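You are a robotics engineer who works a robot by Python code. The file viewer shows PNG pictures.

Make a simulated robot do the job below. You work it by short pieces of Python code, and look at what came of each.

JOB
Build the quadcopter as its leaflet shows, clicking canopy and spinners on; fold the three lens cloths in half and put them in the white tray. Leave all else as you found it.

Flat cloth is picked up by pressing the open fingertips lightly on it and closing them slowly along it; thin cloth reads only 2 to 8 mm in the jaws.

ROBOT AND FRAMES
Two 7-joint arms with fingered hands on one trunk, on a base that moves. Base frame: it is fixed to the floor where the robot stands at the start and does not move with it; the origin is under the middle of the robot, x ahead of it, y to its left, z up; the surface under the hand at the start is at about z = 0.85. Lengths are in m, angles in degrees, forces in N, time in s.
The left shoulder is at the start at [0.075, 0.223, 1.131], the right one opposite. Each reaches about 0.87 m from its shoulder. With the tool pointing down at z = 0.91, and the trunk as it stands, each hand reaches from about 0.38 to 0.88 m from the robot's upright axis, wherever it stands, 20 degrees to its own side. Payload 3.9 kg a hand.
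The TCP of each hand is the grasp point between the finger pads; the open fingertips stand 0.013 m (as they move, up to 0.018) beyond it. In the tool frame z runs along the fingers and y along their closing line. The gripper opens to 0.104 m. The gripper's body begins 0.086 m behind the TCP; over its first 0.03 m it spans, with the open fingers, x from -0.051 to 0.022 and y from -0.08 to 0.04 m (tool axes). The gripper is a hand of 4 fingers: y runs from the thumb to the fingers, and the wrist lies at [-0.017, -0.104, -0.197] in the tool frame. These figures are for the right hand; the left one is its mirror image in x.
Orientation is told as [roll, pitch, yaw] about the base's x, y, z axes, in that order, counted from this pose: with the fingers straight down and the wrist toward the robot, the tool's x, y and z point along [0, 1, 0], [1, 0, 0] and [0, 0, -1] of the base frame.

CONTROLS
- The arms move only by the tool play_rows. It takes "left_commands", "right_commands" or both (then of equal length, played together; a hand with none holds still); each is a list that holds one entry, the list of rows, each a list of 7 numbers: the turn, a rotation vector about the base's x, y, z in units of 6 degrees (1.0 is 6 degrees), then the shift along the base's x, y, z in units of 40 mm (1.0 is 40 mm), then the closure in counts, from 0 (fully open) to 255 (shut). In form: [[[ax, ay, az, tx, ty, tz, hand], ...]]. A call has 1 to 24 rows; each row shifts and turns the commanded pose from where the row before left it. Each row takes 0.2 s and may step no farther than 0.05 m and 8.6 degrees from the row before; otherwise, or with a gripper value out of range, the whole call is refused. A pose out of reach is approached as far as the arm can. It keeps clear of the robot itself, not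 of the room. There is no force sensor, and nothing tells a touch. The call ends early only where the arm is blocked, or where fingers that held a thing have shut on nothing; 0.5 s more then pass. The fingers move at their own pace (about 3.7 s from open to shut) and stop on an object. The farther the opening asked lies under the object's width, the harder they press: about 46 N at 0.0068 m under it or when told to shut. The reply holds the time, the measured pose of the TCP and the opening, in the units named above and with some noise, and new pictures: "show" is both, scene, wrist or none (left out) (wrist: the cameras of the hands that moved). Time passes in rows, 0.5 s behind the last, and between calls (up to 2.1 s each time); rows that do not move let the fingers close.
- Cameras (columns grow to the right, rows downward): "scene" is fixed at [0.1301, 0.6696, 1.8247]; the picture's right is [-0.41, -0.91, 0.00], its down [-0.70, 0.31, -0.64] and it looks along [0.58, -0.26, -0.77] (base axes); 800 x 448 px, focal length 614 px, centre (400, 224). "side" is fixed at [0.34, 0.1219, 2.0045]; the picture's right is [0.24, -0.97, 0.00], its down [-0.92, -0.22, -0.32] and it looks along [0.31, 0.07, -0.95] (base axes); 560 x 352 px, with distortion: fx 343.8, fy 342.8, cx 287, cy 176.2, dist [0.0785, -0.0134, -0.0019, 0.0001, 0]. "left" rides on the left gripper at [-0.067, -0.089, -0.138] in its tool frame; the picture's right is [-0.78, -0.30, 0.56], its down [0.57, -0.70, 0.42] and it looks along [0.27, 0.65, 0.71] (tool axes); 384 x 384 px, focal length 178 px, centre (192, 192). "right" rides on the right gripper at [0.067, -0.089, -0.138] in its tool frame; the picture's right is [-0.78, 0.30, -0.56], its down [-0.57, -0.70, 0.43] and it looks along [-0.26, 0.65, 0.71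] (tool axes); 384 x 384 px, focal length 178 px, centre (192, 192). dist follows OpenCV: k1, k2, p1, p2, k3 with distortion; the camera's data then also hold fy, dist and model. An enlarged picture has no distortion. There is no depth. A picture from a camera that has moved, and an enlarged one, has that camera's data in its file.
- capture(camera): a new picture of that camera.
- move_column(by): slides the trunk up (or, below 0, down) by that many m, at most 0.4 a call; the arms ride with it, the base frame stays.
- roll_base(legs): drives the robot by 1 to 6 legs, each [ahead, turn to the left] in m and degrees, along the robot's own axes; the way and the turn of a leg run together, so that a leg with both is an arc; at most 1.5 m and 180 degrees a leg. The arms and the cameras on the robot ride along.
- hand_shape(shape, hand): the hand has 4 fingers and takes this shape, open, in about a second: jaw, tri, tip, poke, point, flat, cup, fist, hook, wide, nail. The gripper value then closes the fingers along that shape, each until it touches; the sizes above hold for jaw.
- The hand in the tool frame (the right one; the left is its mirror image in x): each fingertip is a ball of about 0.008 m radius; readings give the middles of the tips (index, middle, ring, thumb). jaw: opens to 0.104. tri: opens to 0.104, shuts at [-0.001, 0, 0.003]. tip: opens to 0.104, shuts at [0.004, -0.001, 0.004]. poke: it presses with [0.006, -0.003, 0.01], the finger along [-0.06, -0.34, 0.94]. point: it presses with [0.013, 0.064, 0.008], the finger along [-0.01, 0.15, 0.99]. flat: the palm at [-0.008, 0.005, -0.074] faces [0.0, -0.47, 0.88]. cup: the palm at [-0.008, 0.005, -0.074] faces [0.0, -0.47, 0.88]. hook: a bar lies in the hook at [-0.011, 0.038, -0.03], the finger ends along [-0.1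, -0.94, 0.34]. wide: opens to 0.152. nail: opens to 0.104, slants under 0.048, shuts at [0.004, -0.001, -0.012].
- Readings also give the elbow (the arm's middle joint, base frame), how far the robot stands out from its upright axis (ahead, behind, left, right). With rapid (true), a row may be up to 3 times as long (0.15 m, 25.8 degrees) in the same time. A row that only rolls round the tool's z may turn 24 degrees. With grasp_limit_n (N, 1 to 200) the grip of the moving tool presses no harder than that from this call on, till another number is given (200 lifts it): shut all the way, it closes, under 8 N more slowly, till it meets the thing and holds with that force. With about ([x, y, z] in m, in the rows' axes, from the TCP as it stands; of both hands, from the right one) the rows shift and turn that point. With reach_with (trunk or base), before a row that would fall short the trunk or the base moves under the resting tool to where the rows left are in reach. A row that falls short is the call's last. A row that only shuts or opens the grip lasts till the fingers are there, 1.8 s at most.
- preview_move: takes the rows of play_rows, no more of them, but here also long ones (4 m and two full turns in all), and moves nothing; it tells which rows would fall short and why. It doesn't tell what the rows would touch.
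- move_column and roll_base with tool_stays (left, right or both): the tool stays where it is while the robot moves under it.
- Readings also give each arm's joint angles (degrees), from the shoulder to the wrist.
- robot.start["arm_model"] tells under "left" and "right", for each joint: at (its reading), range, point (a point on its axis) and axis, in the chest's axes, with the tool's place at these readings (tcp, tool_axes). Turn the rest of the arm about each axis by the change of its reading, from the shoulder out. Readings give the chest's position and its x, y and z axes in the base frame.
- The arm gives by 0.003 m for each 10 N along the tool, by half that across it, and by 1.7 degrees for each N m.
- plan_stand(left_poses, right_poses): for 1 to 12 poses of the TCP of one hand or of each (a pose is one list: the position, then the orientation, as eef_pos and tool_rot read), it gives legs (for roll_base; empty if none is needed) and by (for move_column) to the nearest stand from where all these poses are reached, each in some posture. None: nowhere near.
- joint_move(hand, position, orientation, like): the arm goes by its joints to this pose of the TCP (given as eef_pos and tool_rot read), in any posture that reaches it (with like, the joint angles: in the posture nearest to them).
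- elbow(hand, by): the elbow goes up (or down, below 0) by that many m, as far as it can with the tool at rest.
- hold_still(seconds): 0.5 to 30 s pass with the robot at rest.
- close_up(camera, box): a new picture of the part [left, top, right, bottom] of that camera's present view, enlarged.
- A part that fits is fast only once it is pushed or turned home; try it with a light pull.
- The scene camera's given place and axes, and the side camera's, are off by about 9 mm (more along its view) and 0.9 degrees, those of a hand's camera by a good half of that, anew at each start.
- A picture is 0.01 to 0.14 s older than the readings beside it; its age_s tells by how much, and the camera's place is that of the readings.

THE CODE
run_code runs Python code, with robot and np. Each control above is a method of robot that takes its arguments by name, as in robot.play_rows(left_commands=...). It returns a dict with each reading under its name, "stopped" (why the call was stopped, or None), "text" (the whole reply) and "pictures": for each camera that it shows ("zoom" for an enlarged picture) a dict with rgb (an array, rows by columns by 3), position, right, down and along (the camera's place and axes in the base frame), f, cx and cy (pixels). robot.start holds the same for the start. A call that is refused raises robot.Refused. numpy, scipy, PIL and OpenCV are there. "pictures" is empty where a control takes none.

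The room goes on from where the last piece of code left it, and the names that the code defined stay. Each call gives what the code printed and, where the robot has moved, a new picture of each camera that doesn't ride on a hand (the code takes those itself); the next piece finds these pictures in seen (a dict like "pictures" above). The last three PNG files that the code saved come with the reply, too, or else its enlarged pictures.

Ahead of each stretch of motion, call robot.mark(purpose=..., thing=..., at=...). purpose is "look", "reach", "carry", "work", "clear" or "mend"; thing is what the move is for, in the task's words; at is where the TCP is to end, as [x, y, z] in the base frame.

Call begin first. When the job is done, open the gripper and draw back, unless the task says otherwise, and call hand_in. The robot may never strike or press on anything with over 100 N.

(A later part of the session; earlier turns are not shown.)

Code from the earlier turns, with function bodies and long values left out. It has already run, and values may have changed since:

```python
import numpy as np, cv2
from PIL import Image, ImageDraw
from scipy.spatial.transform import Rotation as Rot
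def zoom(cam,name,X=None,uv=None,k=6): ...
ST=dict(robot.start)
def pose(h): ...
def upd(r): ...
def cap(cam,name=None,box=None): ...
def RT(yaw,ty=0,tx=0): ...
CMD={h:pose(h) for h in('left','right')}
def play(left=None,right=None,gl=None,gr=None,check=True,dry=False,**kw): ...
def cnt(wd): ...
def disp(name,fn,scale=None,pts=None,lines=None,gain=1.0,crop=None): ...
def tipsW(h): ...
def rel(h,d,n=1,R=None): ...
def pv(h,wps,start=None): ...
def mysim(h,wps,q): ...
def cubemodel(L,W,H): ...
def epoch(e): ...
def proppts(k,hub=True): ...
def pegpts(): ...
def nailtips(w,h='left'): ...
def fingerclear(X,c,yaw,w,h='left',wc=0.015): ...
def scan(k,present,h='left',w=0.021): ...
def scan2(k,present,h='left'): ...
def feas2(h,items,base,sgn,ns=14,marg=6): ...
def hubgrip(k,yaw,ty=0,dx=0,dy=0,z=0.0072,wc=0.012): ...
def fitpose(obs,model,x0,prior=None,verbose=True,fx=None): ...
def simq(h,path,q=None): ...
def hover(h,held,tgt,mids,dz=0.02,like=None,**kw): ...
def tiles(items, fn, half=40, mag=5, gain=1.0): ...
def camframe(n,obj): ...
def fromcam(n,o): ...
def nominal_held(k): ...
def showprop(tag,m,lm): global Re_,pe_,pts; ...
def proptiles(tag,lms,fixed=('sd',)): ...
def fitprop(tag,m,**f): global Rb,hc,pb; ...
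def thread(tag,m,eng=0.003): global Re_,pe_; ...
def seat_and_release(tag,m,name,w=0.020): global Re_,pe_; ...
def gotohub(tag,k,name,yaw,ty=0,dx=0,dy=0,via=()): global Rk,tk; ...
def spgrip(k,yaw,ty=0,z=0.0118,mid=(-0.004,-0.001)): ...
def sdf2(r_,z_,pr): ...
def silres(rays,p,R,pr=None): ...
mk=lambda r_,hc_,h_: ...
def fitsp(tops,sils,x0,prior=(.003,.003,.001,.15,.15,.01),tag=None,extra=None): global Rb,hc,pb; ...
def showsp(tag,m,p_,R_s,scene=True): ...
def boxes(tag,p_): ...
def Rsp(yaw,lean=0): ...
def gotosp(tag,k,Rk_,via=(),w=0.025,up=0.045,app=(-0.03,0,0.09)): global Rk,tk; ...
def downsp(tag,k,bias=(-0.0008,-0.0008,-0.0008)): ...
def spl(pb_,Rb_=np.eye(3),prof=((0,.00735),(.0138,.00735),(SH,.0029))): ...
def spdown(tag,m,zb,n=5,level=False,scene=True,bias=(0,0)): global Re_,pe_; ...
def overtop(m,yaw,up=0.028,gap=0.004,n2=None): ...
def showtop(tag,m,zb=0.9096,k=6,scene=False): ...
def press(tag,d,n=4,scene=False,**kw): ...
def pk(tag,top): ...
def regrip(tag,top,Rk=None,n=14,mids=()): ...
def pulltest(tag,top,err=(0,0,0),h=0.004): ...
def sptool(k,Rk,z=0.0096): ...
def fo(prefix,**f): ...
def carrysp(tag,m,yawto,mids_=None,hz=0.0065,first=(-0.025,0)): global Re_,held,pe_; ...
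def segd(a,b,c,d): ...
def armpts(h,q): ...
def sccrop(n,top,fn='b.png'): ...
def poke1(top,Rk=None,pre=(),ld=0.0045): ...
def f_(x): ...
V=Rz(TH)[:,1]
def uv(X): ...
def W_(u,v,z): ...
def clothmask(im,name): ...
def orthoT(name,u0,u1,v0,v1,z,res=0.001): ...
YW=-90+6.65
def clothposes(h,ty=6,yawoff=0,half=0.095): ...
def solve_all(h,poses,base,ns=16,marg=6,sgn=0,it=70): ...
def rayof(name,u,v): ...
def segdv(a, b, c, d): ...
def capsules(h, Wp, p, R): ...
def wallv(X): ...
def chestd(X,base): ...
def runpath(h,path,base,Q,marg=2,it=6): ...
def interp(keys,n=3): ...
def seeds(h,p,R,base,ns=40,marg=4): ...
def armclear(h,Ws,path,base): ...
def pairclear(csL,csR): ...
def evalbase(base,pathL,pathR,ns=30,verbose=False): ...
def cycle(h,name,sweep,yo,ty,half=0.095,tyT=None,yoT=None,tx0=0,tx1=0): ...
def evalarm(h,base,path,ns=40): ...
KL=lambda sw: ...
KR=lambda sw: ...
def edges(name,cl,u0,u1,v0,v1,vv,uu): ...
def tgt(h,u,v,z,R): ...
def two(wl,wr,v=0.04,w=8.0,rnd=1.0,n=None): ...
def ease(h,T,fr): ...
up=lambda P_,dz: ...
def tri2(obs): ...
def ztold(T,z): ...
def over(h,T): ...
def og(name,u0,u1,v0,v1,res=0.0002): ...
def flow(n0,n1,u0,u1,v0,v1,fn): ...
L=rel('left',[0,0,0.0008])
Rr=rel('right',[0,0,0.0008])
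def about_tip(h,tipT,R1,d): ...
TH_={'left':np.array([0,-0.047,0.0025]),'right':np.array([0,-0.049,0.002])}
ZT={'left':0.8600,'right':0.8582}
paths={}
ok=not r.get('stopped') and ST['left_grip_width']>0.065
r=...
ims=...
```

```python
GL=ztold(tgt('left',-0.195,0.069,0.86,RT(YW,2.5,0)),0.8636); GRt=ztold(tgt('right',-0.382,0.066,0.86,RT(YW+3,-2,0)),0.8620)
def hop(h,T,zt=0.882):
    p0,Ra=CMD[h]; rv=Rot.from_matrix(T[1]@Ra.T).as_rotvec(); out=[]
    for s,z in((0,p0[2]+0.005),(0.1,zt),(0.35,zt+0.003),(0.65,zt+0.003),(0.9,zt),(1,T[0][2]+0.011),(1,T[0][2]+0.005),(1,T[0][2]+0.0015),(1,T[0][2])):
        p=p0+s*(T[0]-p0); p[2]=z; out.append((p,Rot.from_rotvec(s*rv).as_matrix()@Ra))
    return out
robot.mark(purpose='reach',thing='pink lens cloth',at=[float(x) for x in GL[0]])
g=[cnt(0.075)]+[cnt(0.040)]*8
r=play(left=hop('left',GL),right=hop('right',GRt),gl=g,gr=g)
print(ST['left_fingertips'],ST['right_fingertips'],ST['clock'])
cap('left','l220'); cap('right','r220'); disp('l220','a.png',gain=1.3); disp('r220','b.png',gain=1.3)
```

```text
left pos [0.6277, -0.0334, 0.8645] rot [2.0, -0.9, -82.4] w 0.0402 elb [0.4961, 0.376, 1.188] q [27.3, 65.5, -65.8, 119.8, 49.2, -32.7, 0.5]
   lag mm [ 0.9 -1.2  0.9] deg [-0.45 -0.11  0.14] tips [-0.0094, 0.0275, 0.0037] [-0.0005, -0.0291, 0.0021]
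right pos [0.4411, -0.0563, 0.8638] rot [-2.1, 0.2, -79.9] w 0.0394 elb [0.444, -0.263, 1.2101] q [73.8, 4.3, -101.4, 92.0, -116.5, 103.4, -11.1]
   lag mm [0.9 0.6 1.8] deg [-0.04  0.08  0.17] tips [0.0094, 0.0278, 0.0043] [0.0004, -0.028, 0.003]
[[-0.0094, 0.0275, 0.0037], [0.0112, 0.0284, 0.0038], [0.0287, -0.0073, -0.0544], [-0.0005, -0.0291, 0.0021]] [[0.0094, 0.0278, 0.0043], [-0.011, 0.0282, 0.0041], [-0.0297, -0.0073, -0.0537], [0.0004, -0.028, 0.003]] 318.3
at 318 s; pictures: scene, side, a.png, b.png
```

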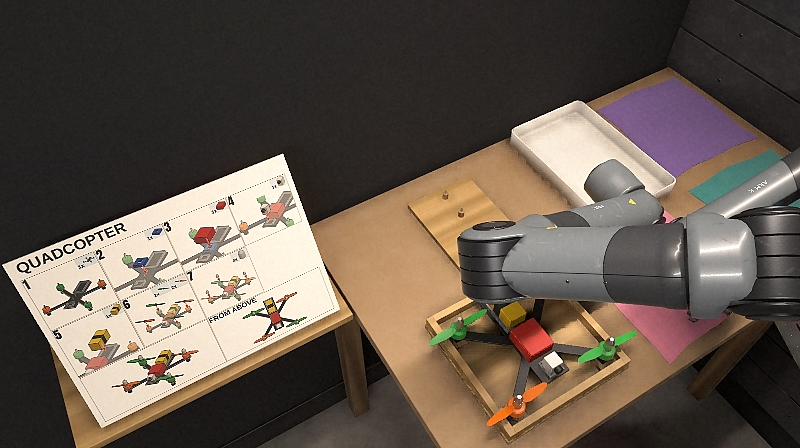

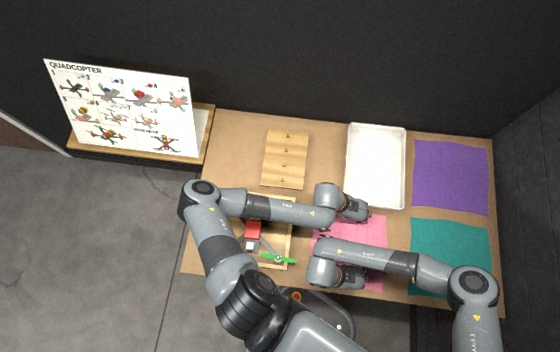

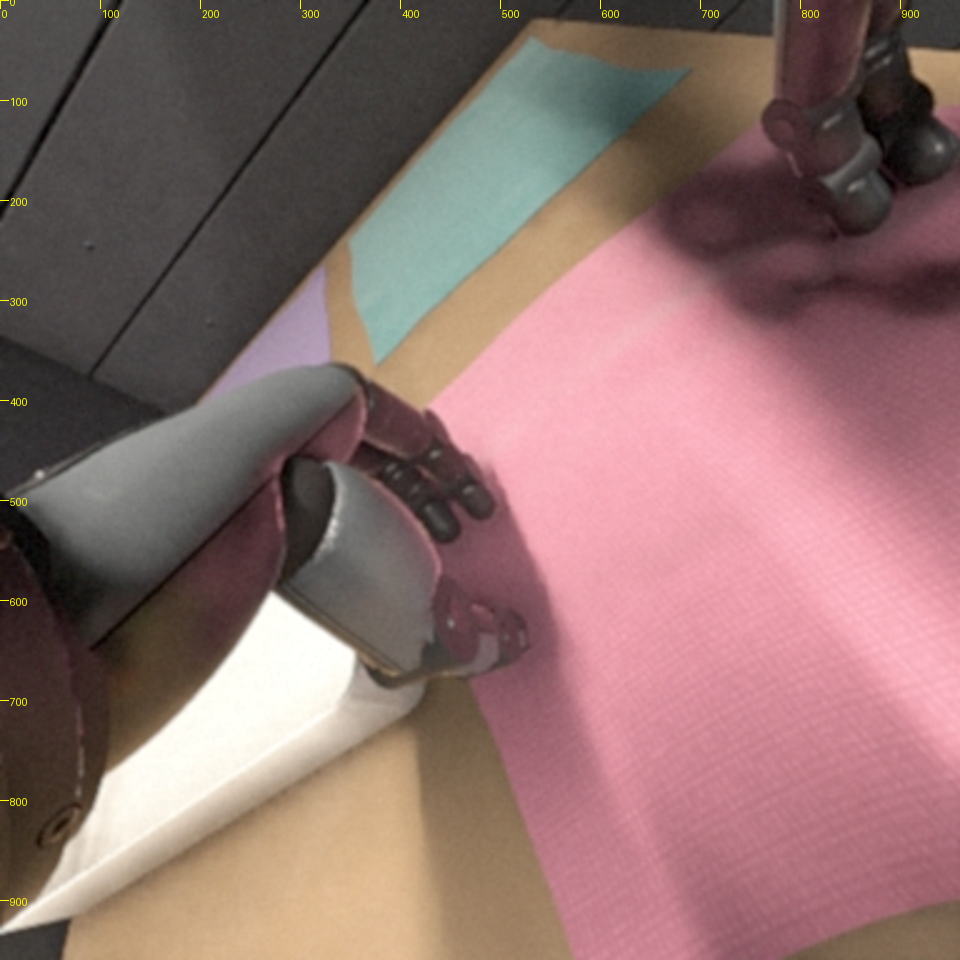

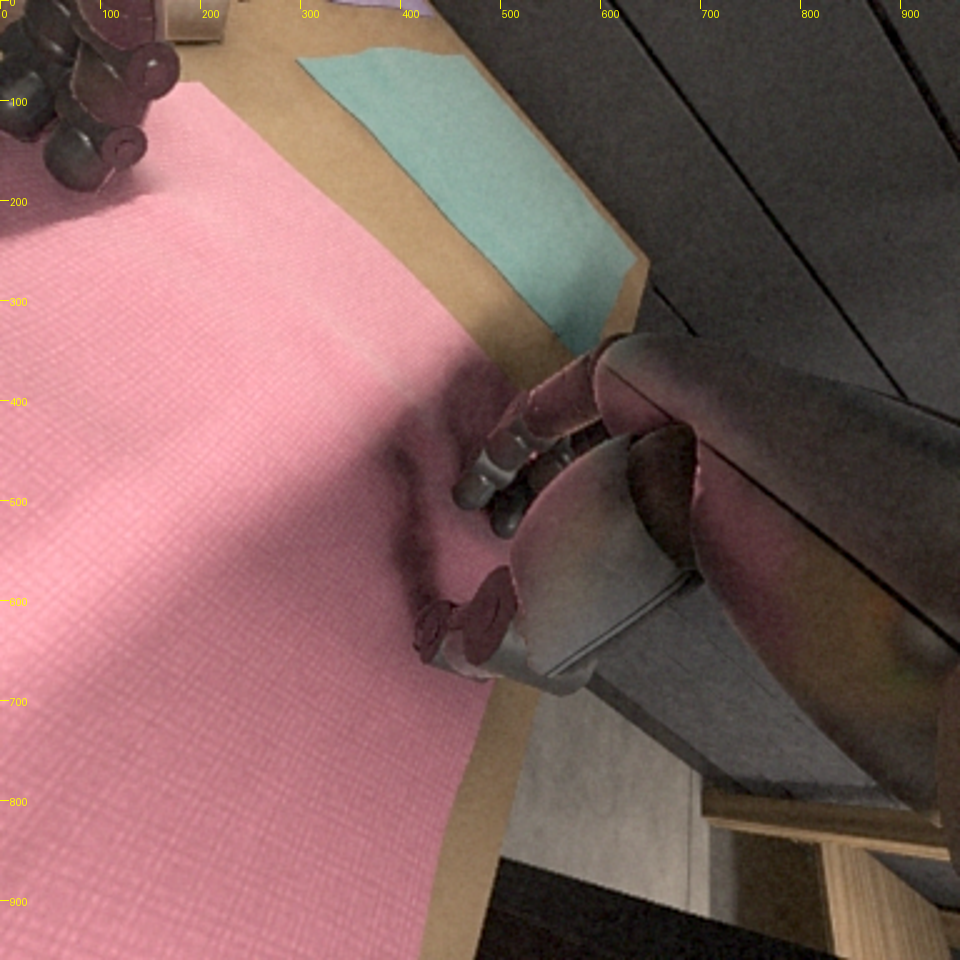

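```python
cap('left','l221',[294,30,384,130]); cap('right','r221',[0,10,90,110]); disp('l221','a.png',gain=1.6,scale=2); disp('r221','b.png',gain=1.4,scale=2)
cap('side','d221',[290,200,410,310])
ims=[edges(n,'pink',-0.46,-0.10,-0.12,0.23,(-0.04,0.06,0.15),(-0.175,-0.19,-0.25,-0.32,-0.385,-0.40)) for n in('l220','r220','d221')]
Image.fromarray(np.concatenate(ims,1)).resize((1575,540)).save('c.png')
for h in('left','right'): print(h,uv(tipsW(h)).round(3),tipsW(h)[:,2].round(4))
```

```text
l220  u=-0.17:v 0.049..0.157 u=-0.19:v -0.050..0.181 u=-0.25:v -0.056..0.186 u=-0.32:v -0.054..0.126
 v=-0.04:u -0.338..-0.193 v=0.06:u -0.338..-0.176 v=0.15:u -0.298..-0.174
r220  u=-0.17:v -0.058..-0.017 u=-0.19:v -0.059..0.052 u=-0.25:v -0.064..0.110 u=-0.32:v -0.061..0.177 u=-0.39:v 0.102..0.174 u=-0.40:v 0.098..0.171
 v=-0.04:u -0.335..-0.166 v=0.06:u -0.339..-0.199 v=0.15:u -0.415..-0.292
d221  u=-0.17:v -0.052..-0.004 u=-0.19:v -0.052..0.007 u=-0.25:v -0.057..0.186 u=-0.32:v 0.182..0.190
 v=-0.04:u -0.276..-0.171 v=0.06:u -0.269..-0.209 v=0.15:u -0.260..-0.252
left [[-0.203  0.04 ]
 [-0.182  0.039]
 [-0.168  0.075]
 [-0.194  0.096]] [0.8593 0.8601 0.9188 0.8608]
right [[-0.37   0.039]
 [-0.391  0.038]
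 [-0.409  0.072]
 [-0.382  0.094]] [0.8584 0.8594 0.9178 0.8601]
at 318 s; pictures: a.png, b.png, c.png
```

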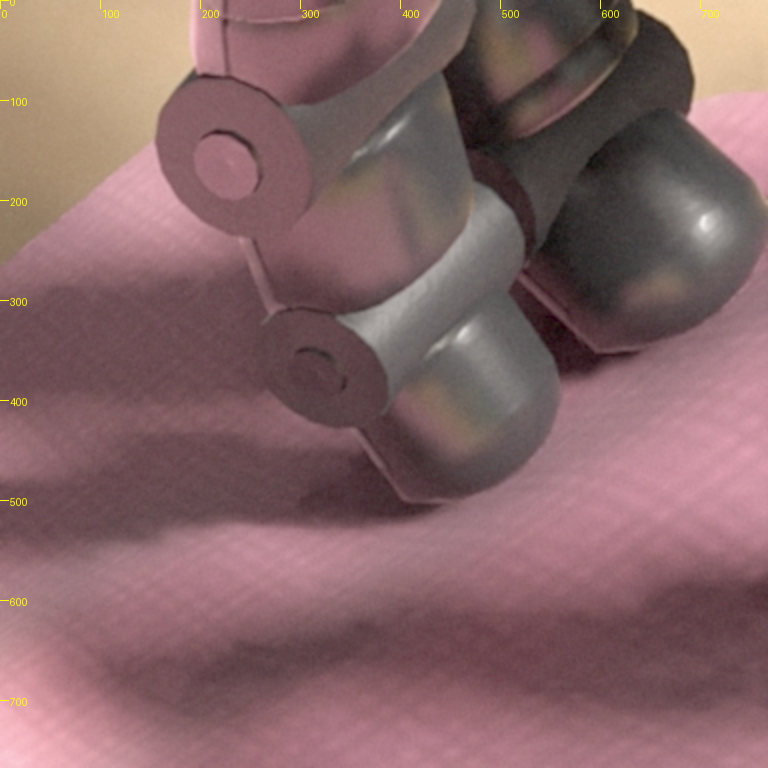

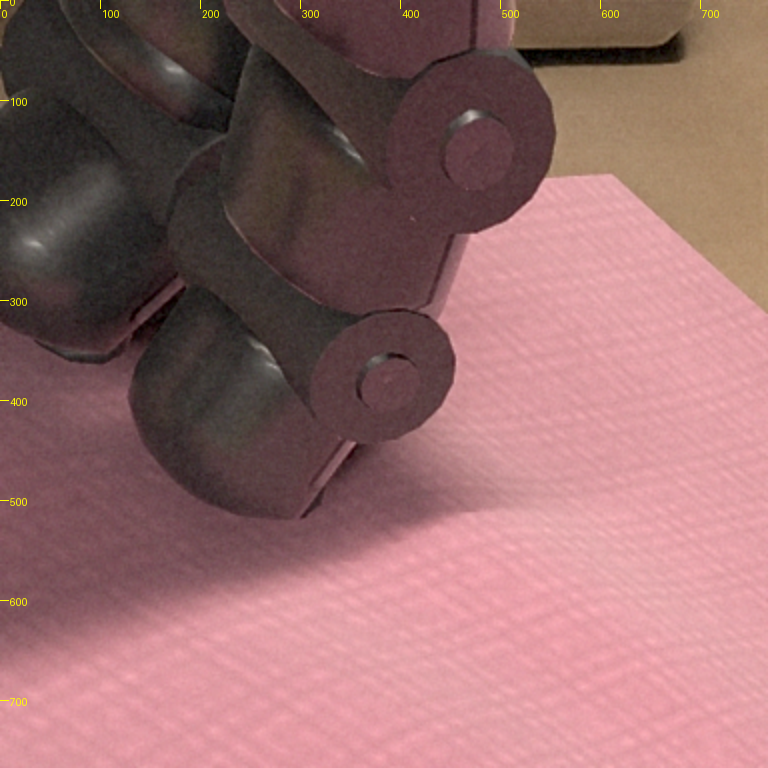

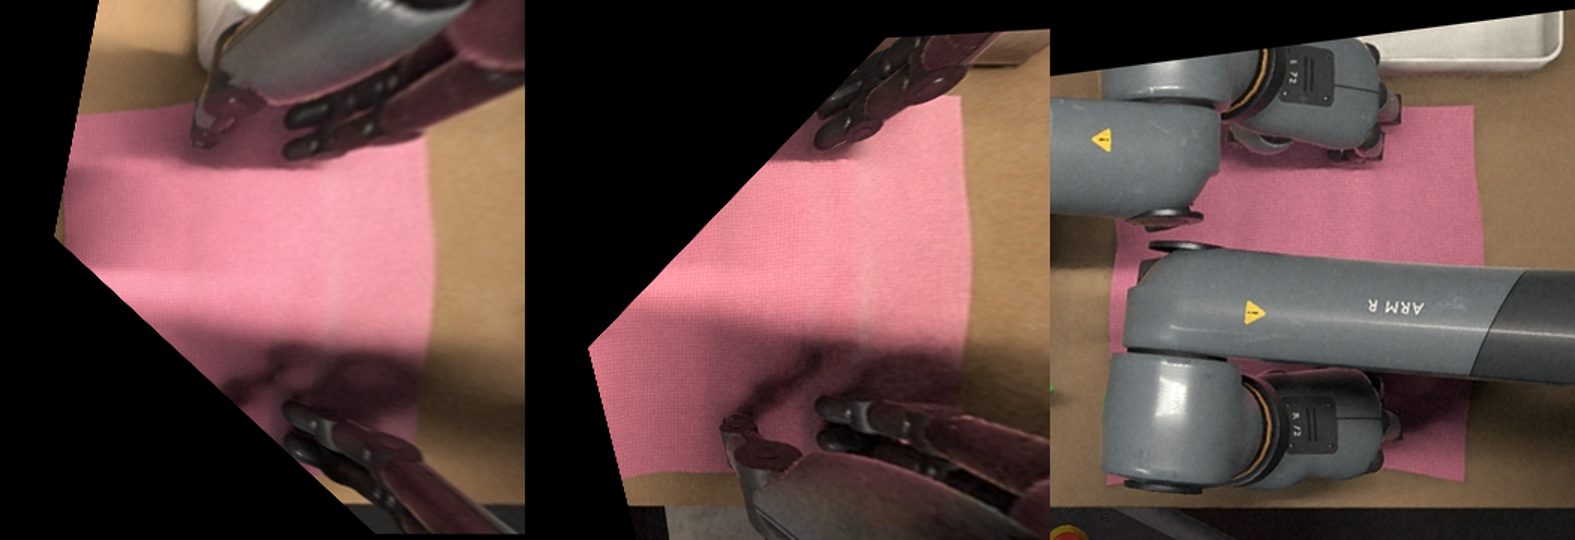

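```python
robot.mark(purpose='work',thing='pink lens cloth',at=[float(x) for x in CMD['left'][0]])
L=rel('left',[0,0,-0.0004]); Rr=rel('right',[0,0,-0.0003])
r=play(left=L*2,right=Rr*2,gl=[cnt(0.04),255],gr=[cnt(0.04),255],grasp_limit_n=20)
print(ST['left_fingertips'],ST['right_fingertips'],ST['clock'])
cap('left','l222'); cap('right','r222'); disp('l222','a.png',gain=1.3); disp('r222','b.png',gain=1.3)
cap('side','d222',[290,200,410,310])
ims=[edges(n,'pink',-0.46,-0.10,-0.12,0.23,(-0.02,0.06,0.13),(-0.175,-0.19,-0.25,-0.32,-0.385,-0.40)) for n in('l222','r222','d222')]
Image.fromarray(np.concatenate(ims,1)).resize((1575,540)).save('c.png')
```

```text
left pos [0.6268, -0.0346, 0.8641] rot [1.8, -0.4, -82.5] w 0.0 elb [0.497, 0.3752, 1.1868] q [27.5, 65.3, -65.9, 119.8, 49.3, -33.4, 0.7]
   lag mm [-0.  -2.4  0.9] deg [0.02 0.15 0.04] tips [-0.0079, 0.0194, 0.0033] [-0.0021, 0.0087, -0.0013]
right pos [0.4422, -0.0586, 0.8639] rot [-2.1, -0.1, -79.9] w 0.0051 elb [0.444, -0.263, 1.2101] q [73.9, 4.3, -101.4, 91.9, -116.5, 103.6, -11.1]
   lag mm [ 2.  -1.7  2.2] deg [-0.34  0.03  0.17] tips [0.0076, 0.0098, 0.0036] [0.0014, -0.0049, 0.0002]
[[-0.0079, 0.0194, 0.0033], [0.0114, -0.0064, 0.0004], [0.0298, -0.0071, -0.0589], [-0.0021, 0.0087, -0.0013]] [[0.0076, 0.0098, 0.0036], [-0.0113, 0.006, 0.0035], [-0.0297, -0.0046, -0.0642], [0.0014, -0.0049, 0.0002]] 321.3
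l222  u=-0.17:v 0.091..0.145 u=-0.19:v -0.048..0.181 u=-0.25:v -0.047..0.179 u=-0.32:v -0.041..0.126
 v=-0.02:u -0.334..-0.193 v=0.06:u -0.364..-0.193 v=0.13:u -0.317..-0.174
r222  u=-0.17:v -0.055..-0.011 u=-0.19:v -0.055..0.006 u=-0.25:v -0.054..0.108 u=-0.32:v -0.048..0.176 u=-0.39:v 0.072..0.172 u=-0.40:v 0.075..0.168
 v=-0.02:u -0.333..-0.173 v=0.06:u -0.358..-0.200 v=0.13:u -0.416..-0.272
d222  u=-0.17:v -0.007..0.009 u=-0.19:v -0.049..0.112 u=-0.25:v -0.048..0.179
 v=-0.02:u -0.274..-0.177 v=0.06:u -0.269..-0.212 v=0.13:u -0.260..-0.231
at 321 s; pictures: scene, side, a.png, b.png, c.png
```

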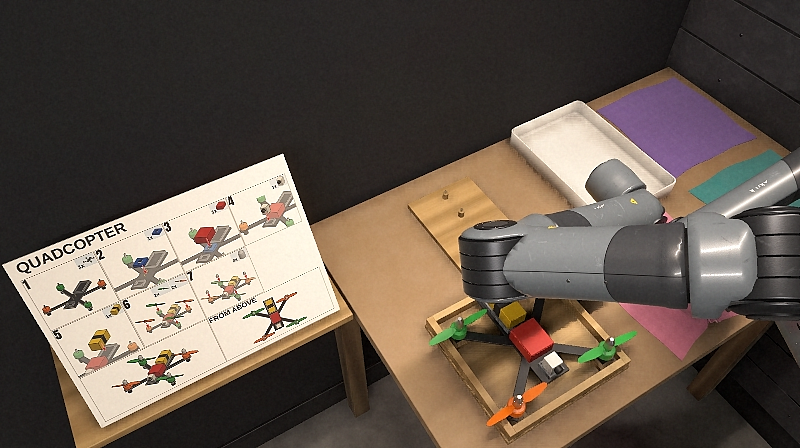

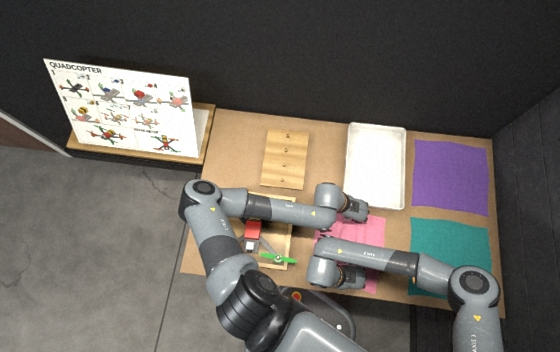

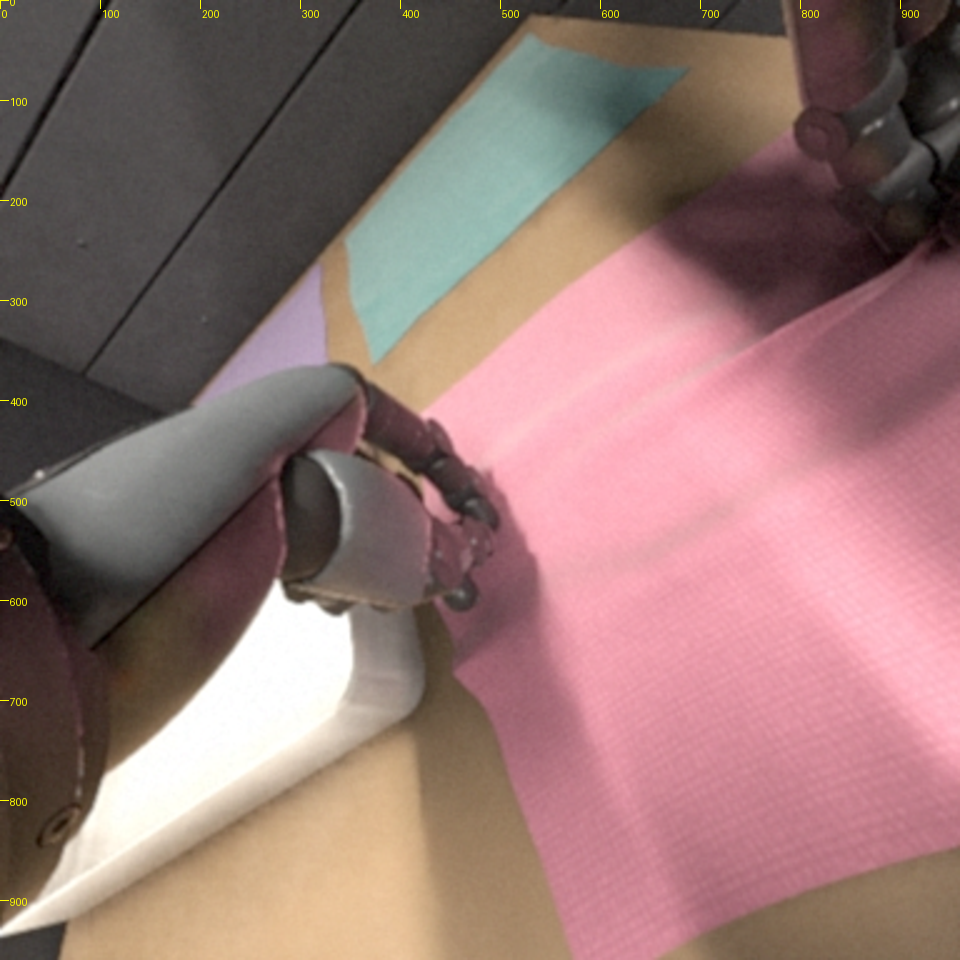

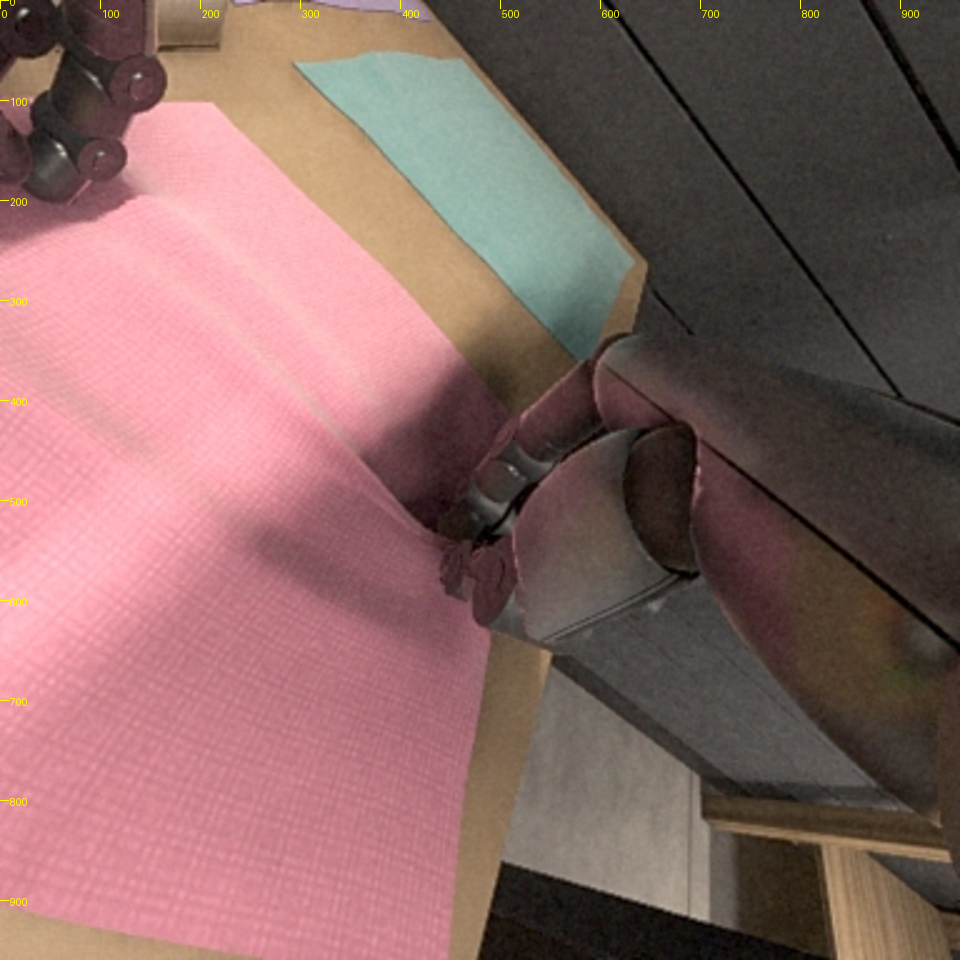

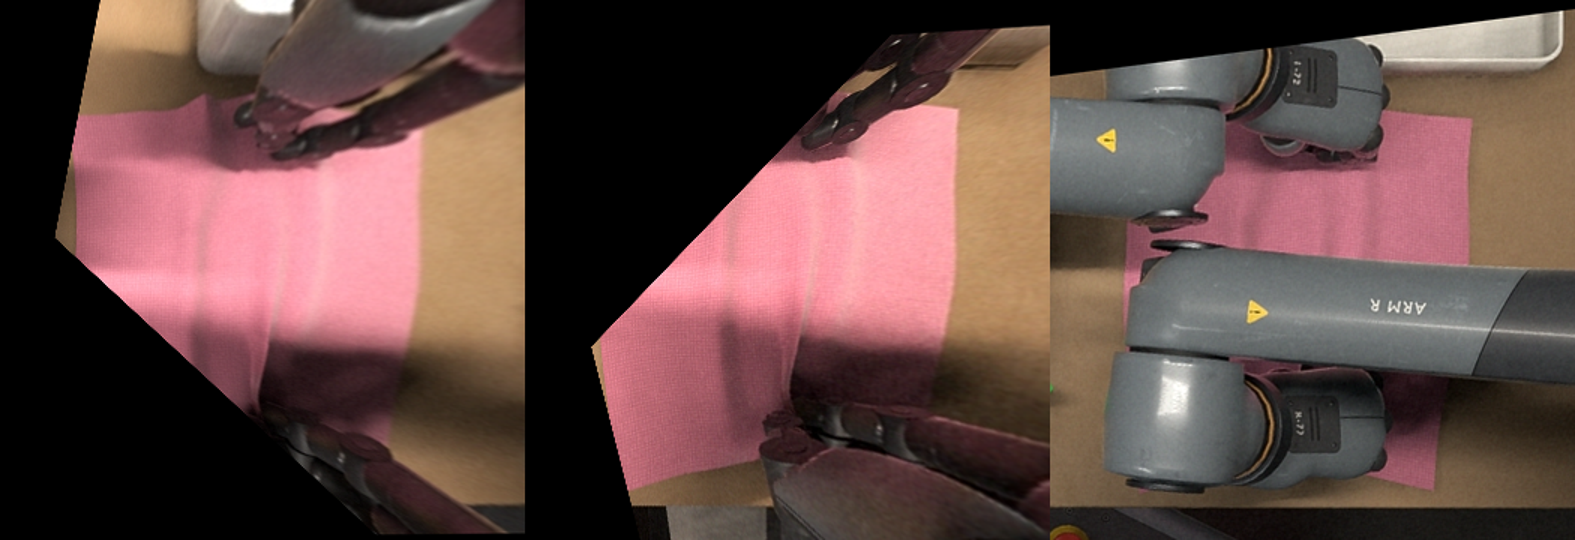

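```python
GL=ztold(tgt('left',-0.195,0.077,0.86,RT(YW,1.0,-1.3)),0.8622)
robot.mark(purpose='mend',thing='pink lens cloth',at=[float(x) for x in GL[0]])
p0,Ra=CMD['left']; rv=Rot.from_matrix(GL[1]@Ra.T).as_rotvec(); L=[]
for s,z in((0,0.869),(0,0.876),(0.2,0.881),(0.5,0.882),(0.8,0.882),(1,0.882),(1,0.880),(1,0.876),(1,0.870),(1,0.865),(1,GL[0][2])):
    p=p0+s*(GL[0]-p0); p[2]=z; L.append((p,Rot.from_rotvec(s*rv).as_matrix()@Ra))
r=play(left=L,gl=[255,255]+[cnt(0.048)]*9)
print(ST['left_fingertips'],ST['right_fingertips'],ST['clock'],uv(tipsW('left')).round(3))
zoom('left','l223',X=pose('left')[0],k=2.0); disp('l223','a.png',gain=1.6); cap('right','r223'); disp('r223','b.png',gain=1.3)
```

```text
left pos [0.6256, -0.0257, 0.865] rot [0.7, -1.5, -82.9] w 0.0475 elb [0.4959, 0.3809, 1.1961] q [27.5, 67.4, -66.0, 120.1, 53.6, -30.9, -2.5]
   lag mm [ 0.3 -1.7  2.8] deg [ 0.31 -0.4  -0.17] tips [-0.0097, 0.0323, 0.004] [-0.0008, -0.0338, 0.0034]
[[-0.0097, 0.0323, 0.004], [0.0112, 0.032, 0.0037], [0.03, -0.0072, -0.0539], [-0.0008, -0.0338, 0.0034]] [[0.0076, 0.0098, 0.0036], [-0.0112, 0.0059, 0.0029], [-0.0297, -0.0046, -0.0642], [0.0014, -0.0049, 0.0002]] 323.8 [[-0.205  0.043]
 [-0.184  0.043]
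 [-0.166  0.083]
 [-0.196  0.109]]
at 324 s; pictures: scene, side, a.png, b.png
```

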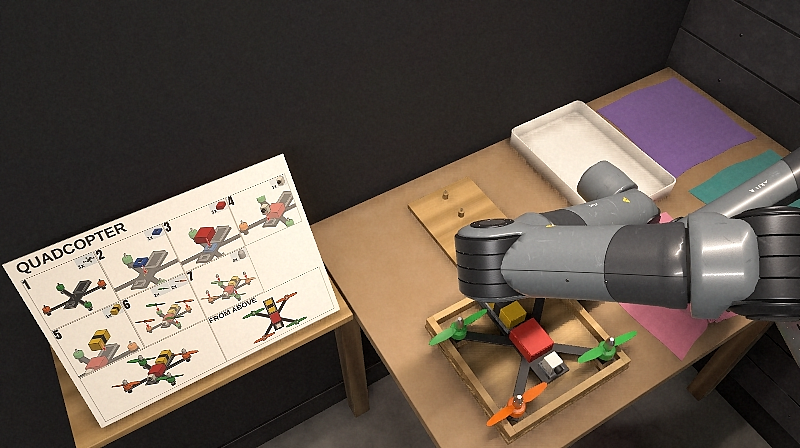

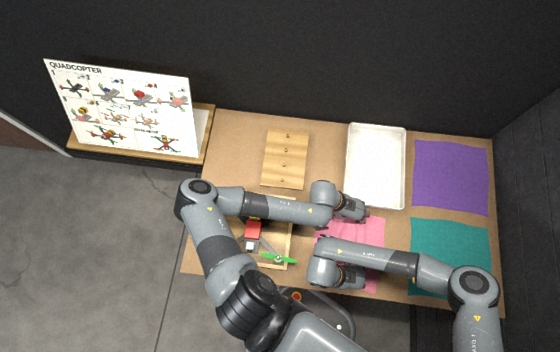

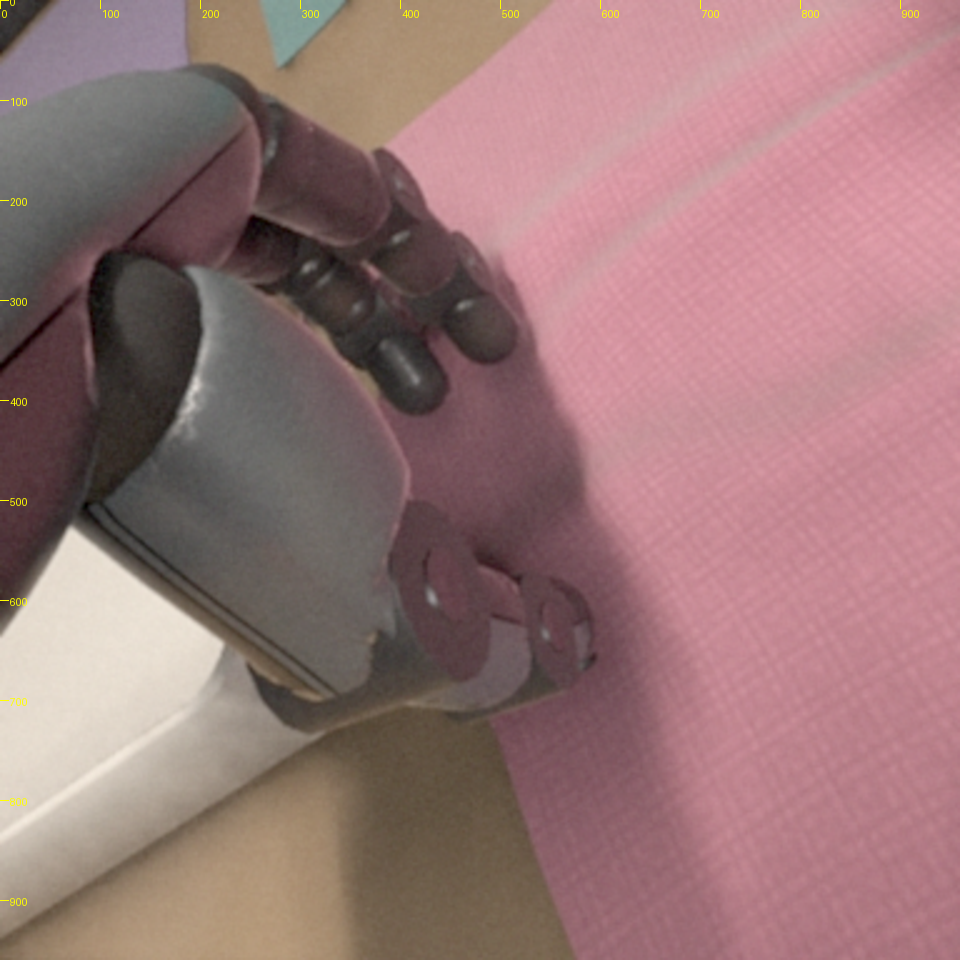

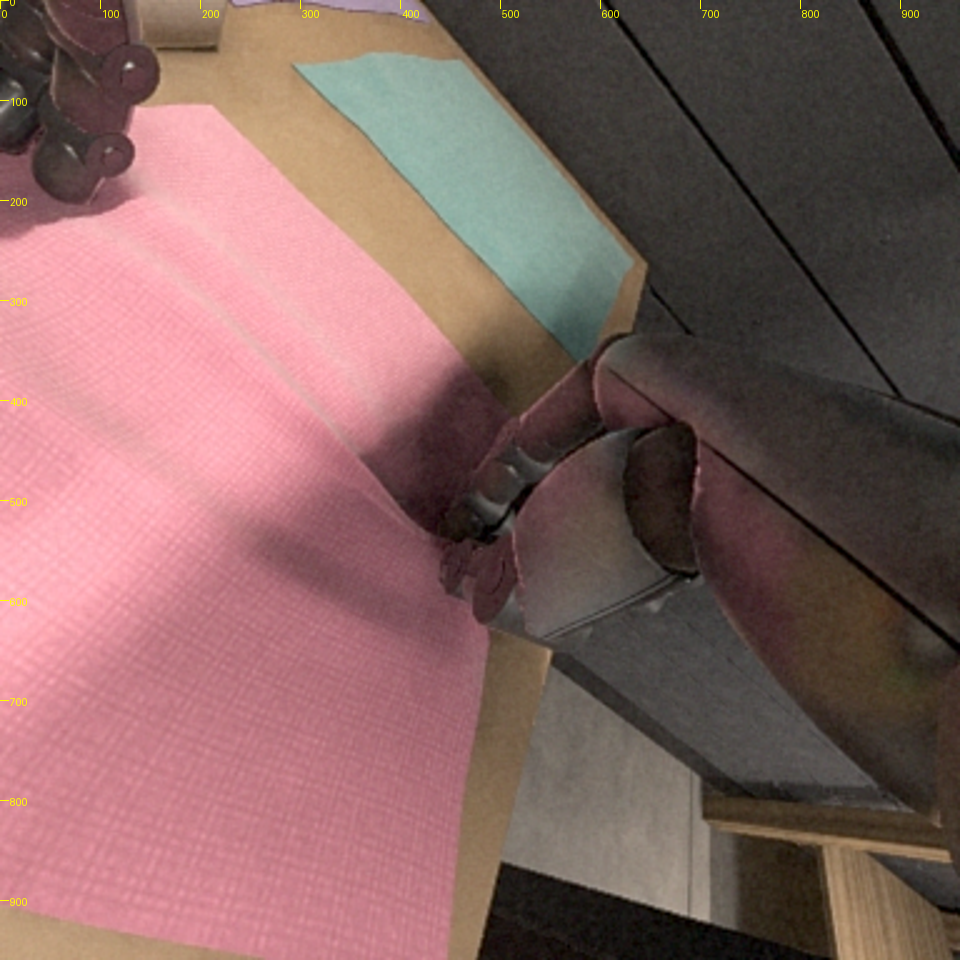

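```python
robot.mark(purpose='work',thing='pink lens cloth',at=[float(x) for x in CMD['left'][0]])
L=rel('left',[0,0,0])
r=play(left=L,gl=255,grasp_limit_n=7.5)
print(ST['left_fingertips'],ST['clock'])
zoom('left','l224',X=pose('left')[0],k=2.0); disp('l224','a.png',gain=1.6); cap('right','r224'); disp('r224','b.png',gain=1.3)
```

```text
left pos [0.6257, -0.0254, 0.8641] rot [0.3, -1.7, -82.8] w 0.0097 elb [0.4959, 0.3809, 1.1961] q [27.7, 67.5, -66.2, 120.0, 54.5, -30.7, -2.9]
   lag mm [ 0.4 -1.4  1.9] deg [ 0.06 -0.03 -0.08] tips [-0.0068, 0.0049, 0.0021] [-0.0008, -0.019, 0.0023]
[[-0.0068, 0.0049, 0.0021], [0.0116, -0.0019, 0.0024], [0.0297, -0.0073, -0.0601], [-0.0008, -0.019, 0.0023]] 326.5
at 327 s; pictures: scene, side, a.png, b.png
```

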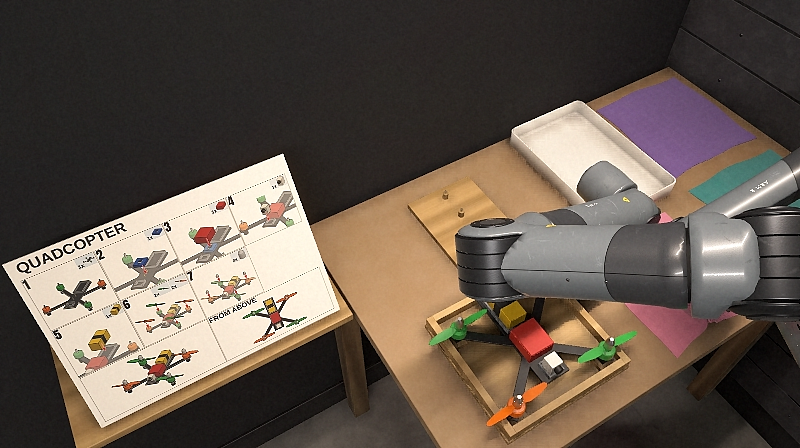

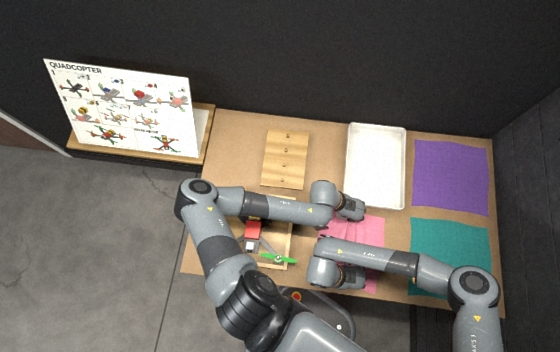

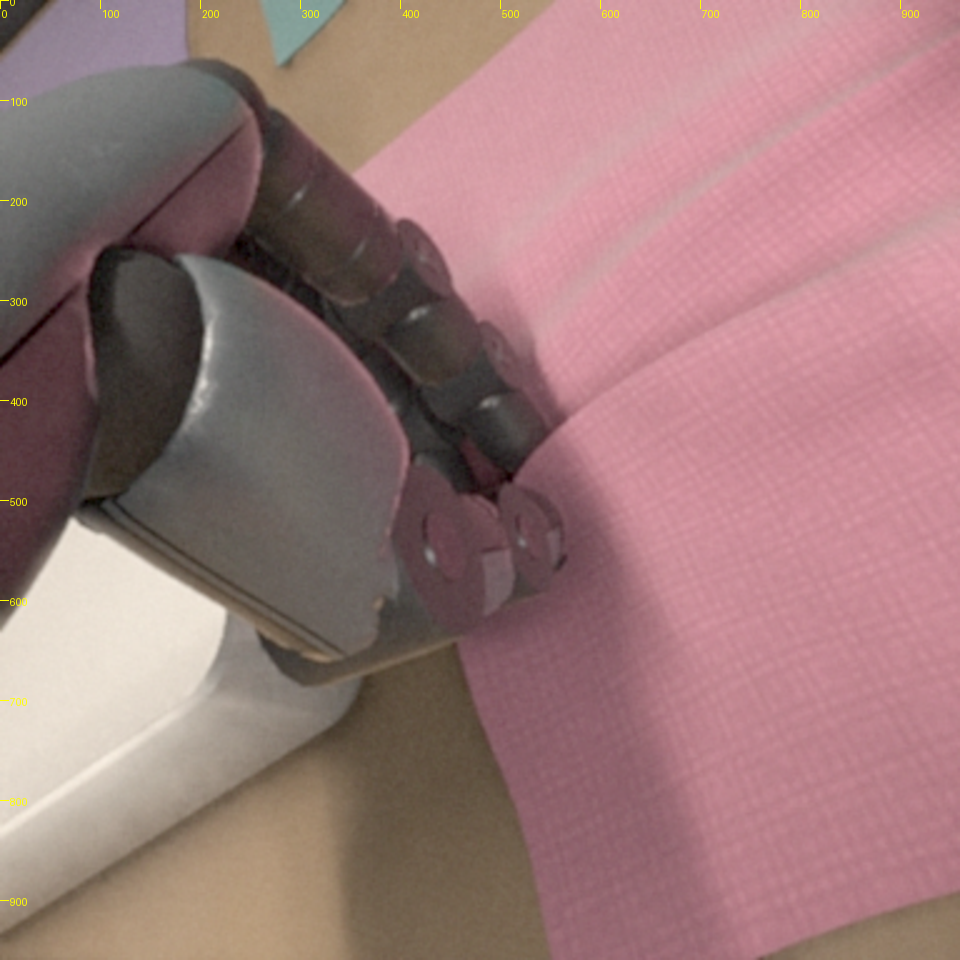

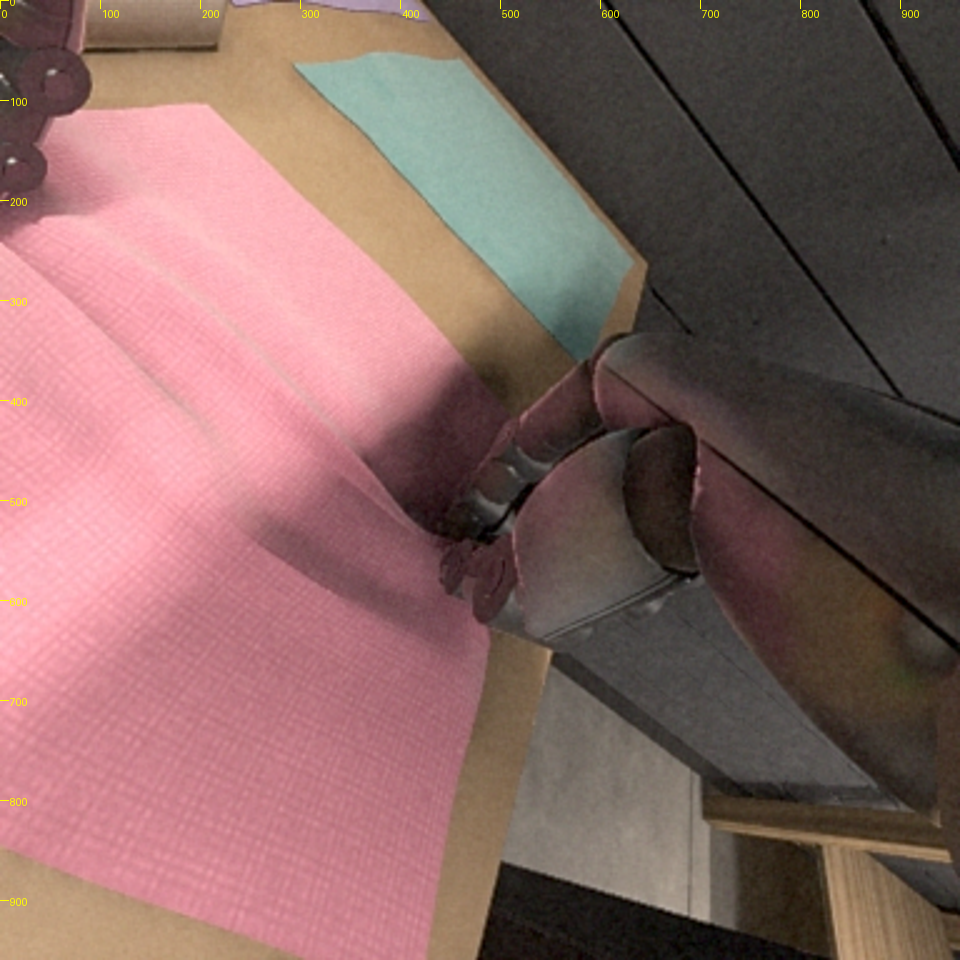

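```python
r=upd(robot.hold_still(seconds=0.5)); print(ST['left_fingertips'],ST['right_fingertips'],ST['left_grip_width'],ST['right_grip_width'])
cap('left','l225'); cap('right','r225'); cap('side','d225',[290,200,410,310]); cap('scene','s225',[560,170,760,380])
ims=[edges(n,'pink',-0.46,-0.10,-0.12,0.23,(-0.02,0.06,0.13),(-0.175,-0.19,-0.25,-0.32,-0.385,-0.40)) for n in('l225','r225','d225')]
Image.fromarray(np.concatenate(ims,1)).resize((1575,540)).save('c.png')
for h in('left','right'): print(h,uv(tipsW(h)).round(3).tolist(),tipsW(h)[:,2].round(4))
disp('l225','a.png',gain=1.2)
```

```text
[[-0.007, 0.0013, 0.0033], [0.011, -0.0021, 0.0027], [0.0299, -0.0051, -0.0642], [-0.0019, -0.0146, 0.0016]] [[0.0076, 0.0098, 0.0036], [-0.0112, 0.0059, 0.0029], [-0.0297, -0.0046, -0.0642], [0.0014, -0.0049, 0.0002]] 0.0038 0.0032
l225  u=-0.17:v 0.097..0.162 u=-0.19:v -0.046..0.161 u=-0.25:v -0.046..0.166 u=-0.32:v -0.040..0.136
 v=-0.02:u -0.335..-0.185 v=0.06:u -0.361..-0.205 v=0.13:u -0.326..-0.173
r225  u=-0.17:v -0.020..0.026 u=-0.19:v -0.027..0.040 u=-0.25:v -0.053..0.108 u=-0.32:v -0.047..0.173 u=-0.39:v 0.072..0.171 u=-0.40:v 0.074..0.168
 v=-0.02:u -0.335..-0.173 v=0.06:u -0.367..-0.200 v=0.13:u -0.412..-0.272
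d225  u=-0.17:v 0.003..0.020 u=-0.19:v -0.047..0.126 u=-0.25:v -0.047..0.165
 v=-0.02:u -0.275..-0.178 v=0.06:u -0.269..-0.208 v=0.13:u -0.261..-0.208
left [[-0.203, 0.073], [-0.185, 0.077], [-0.167, 0.081], [-0.197, 0.089]] [0.8602 0.861  0.9282 0.8616]
right [[-0.372, 0.055], [-0.391, 0.058], [-0.408, 0.068], [-0.379, 0.069]] [0.8597 0.861  0.9286 0.8632]
at 327 s; pictures: scene, side, c.png, a.png
```

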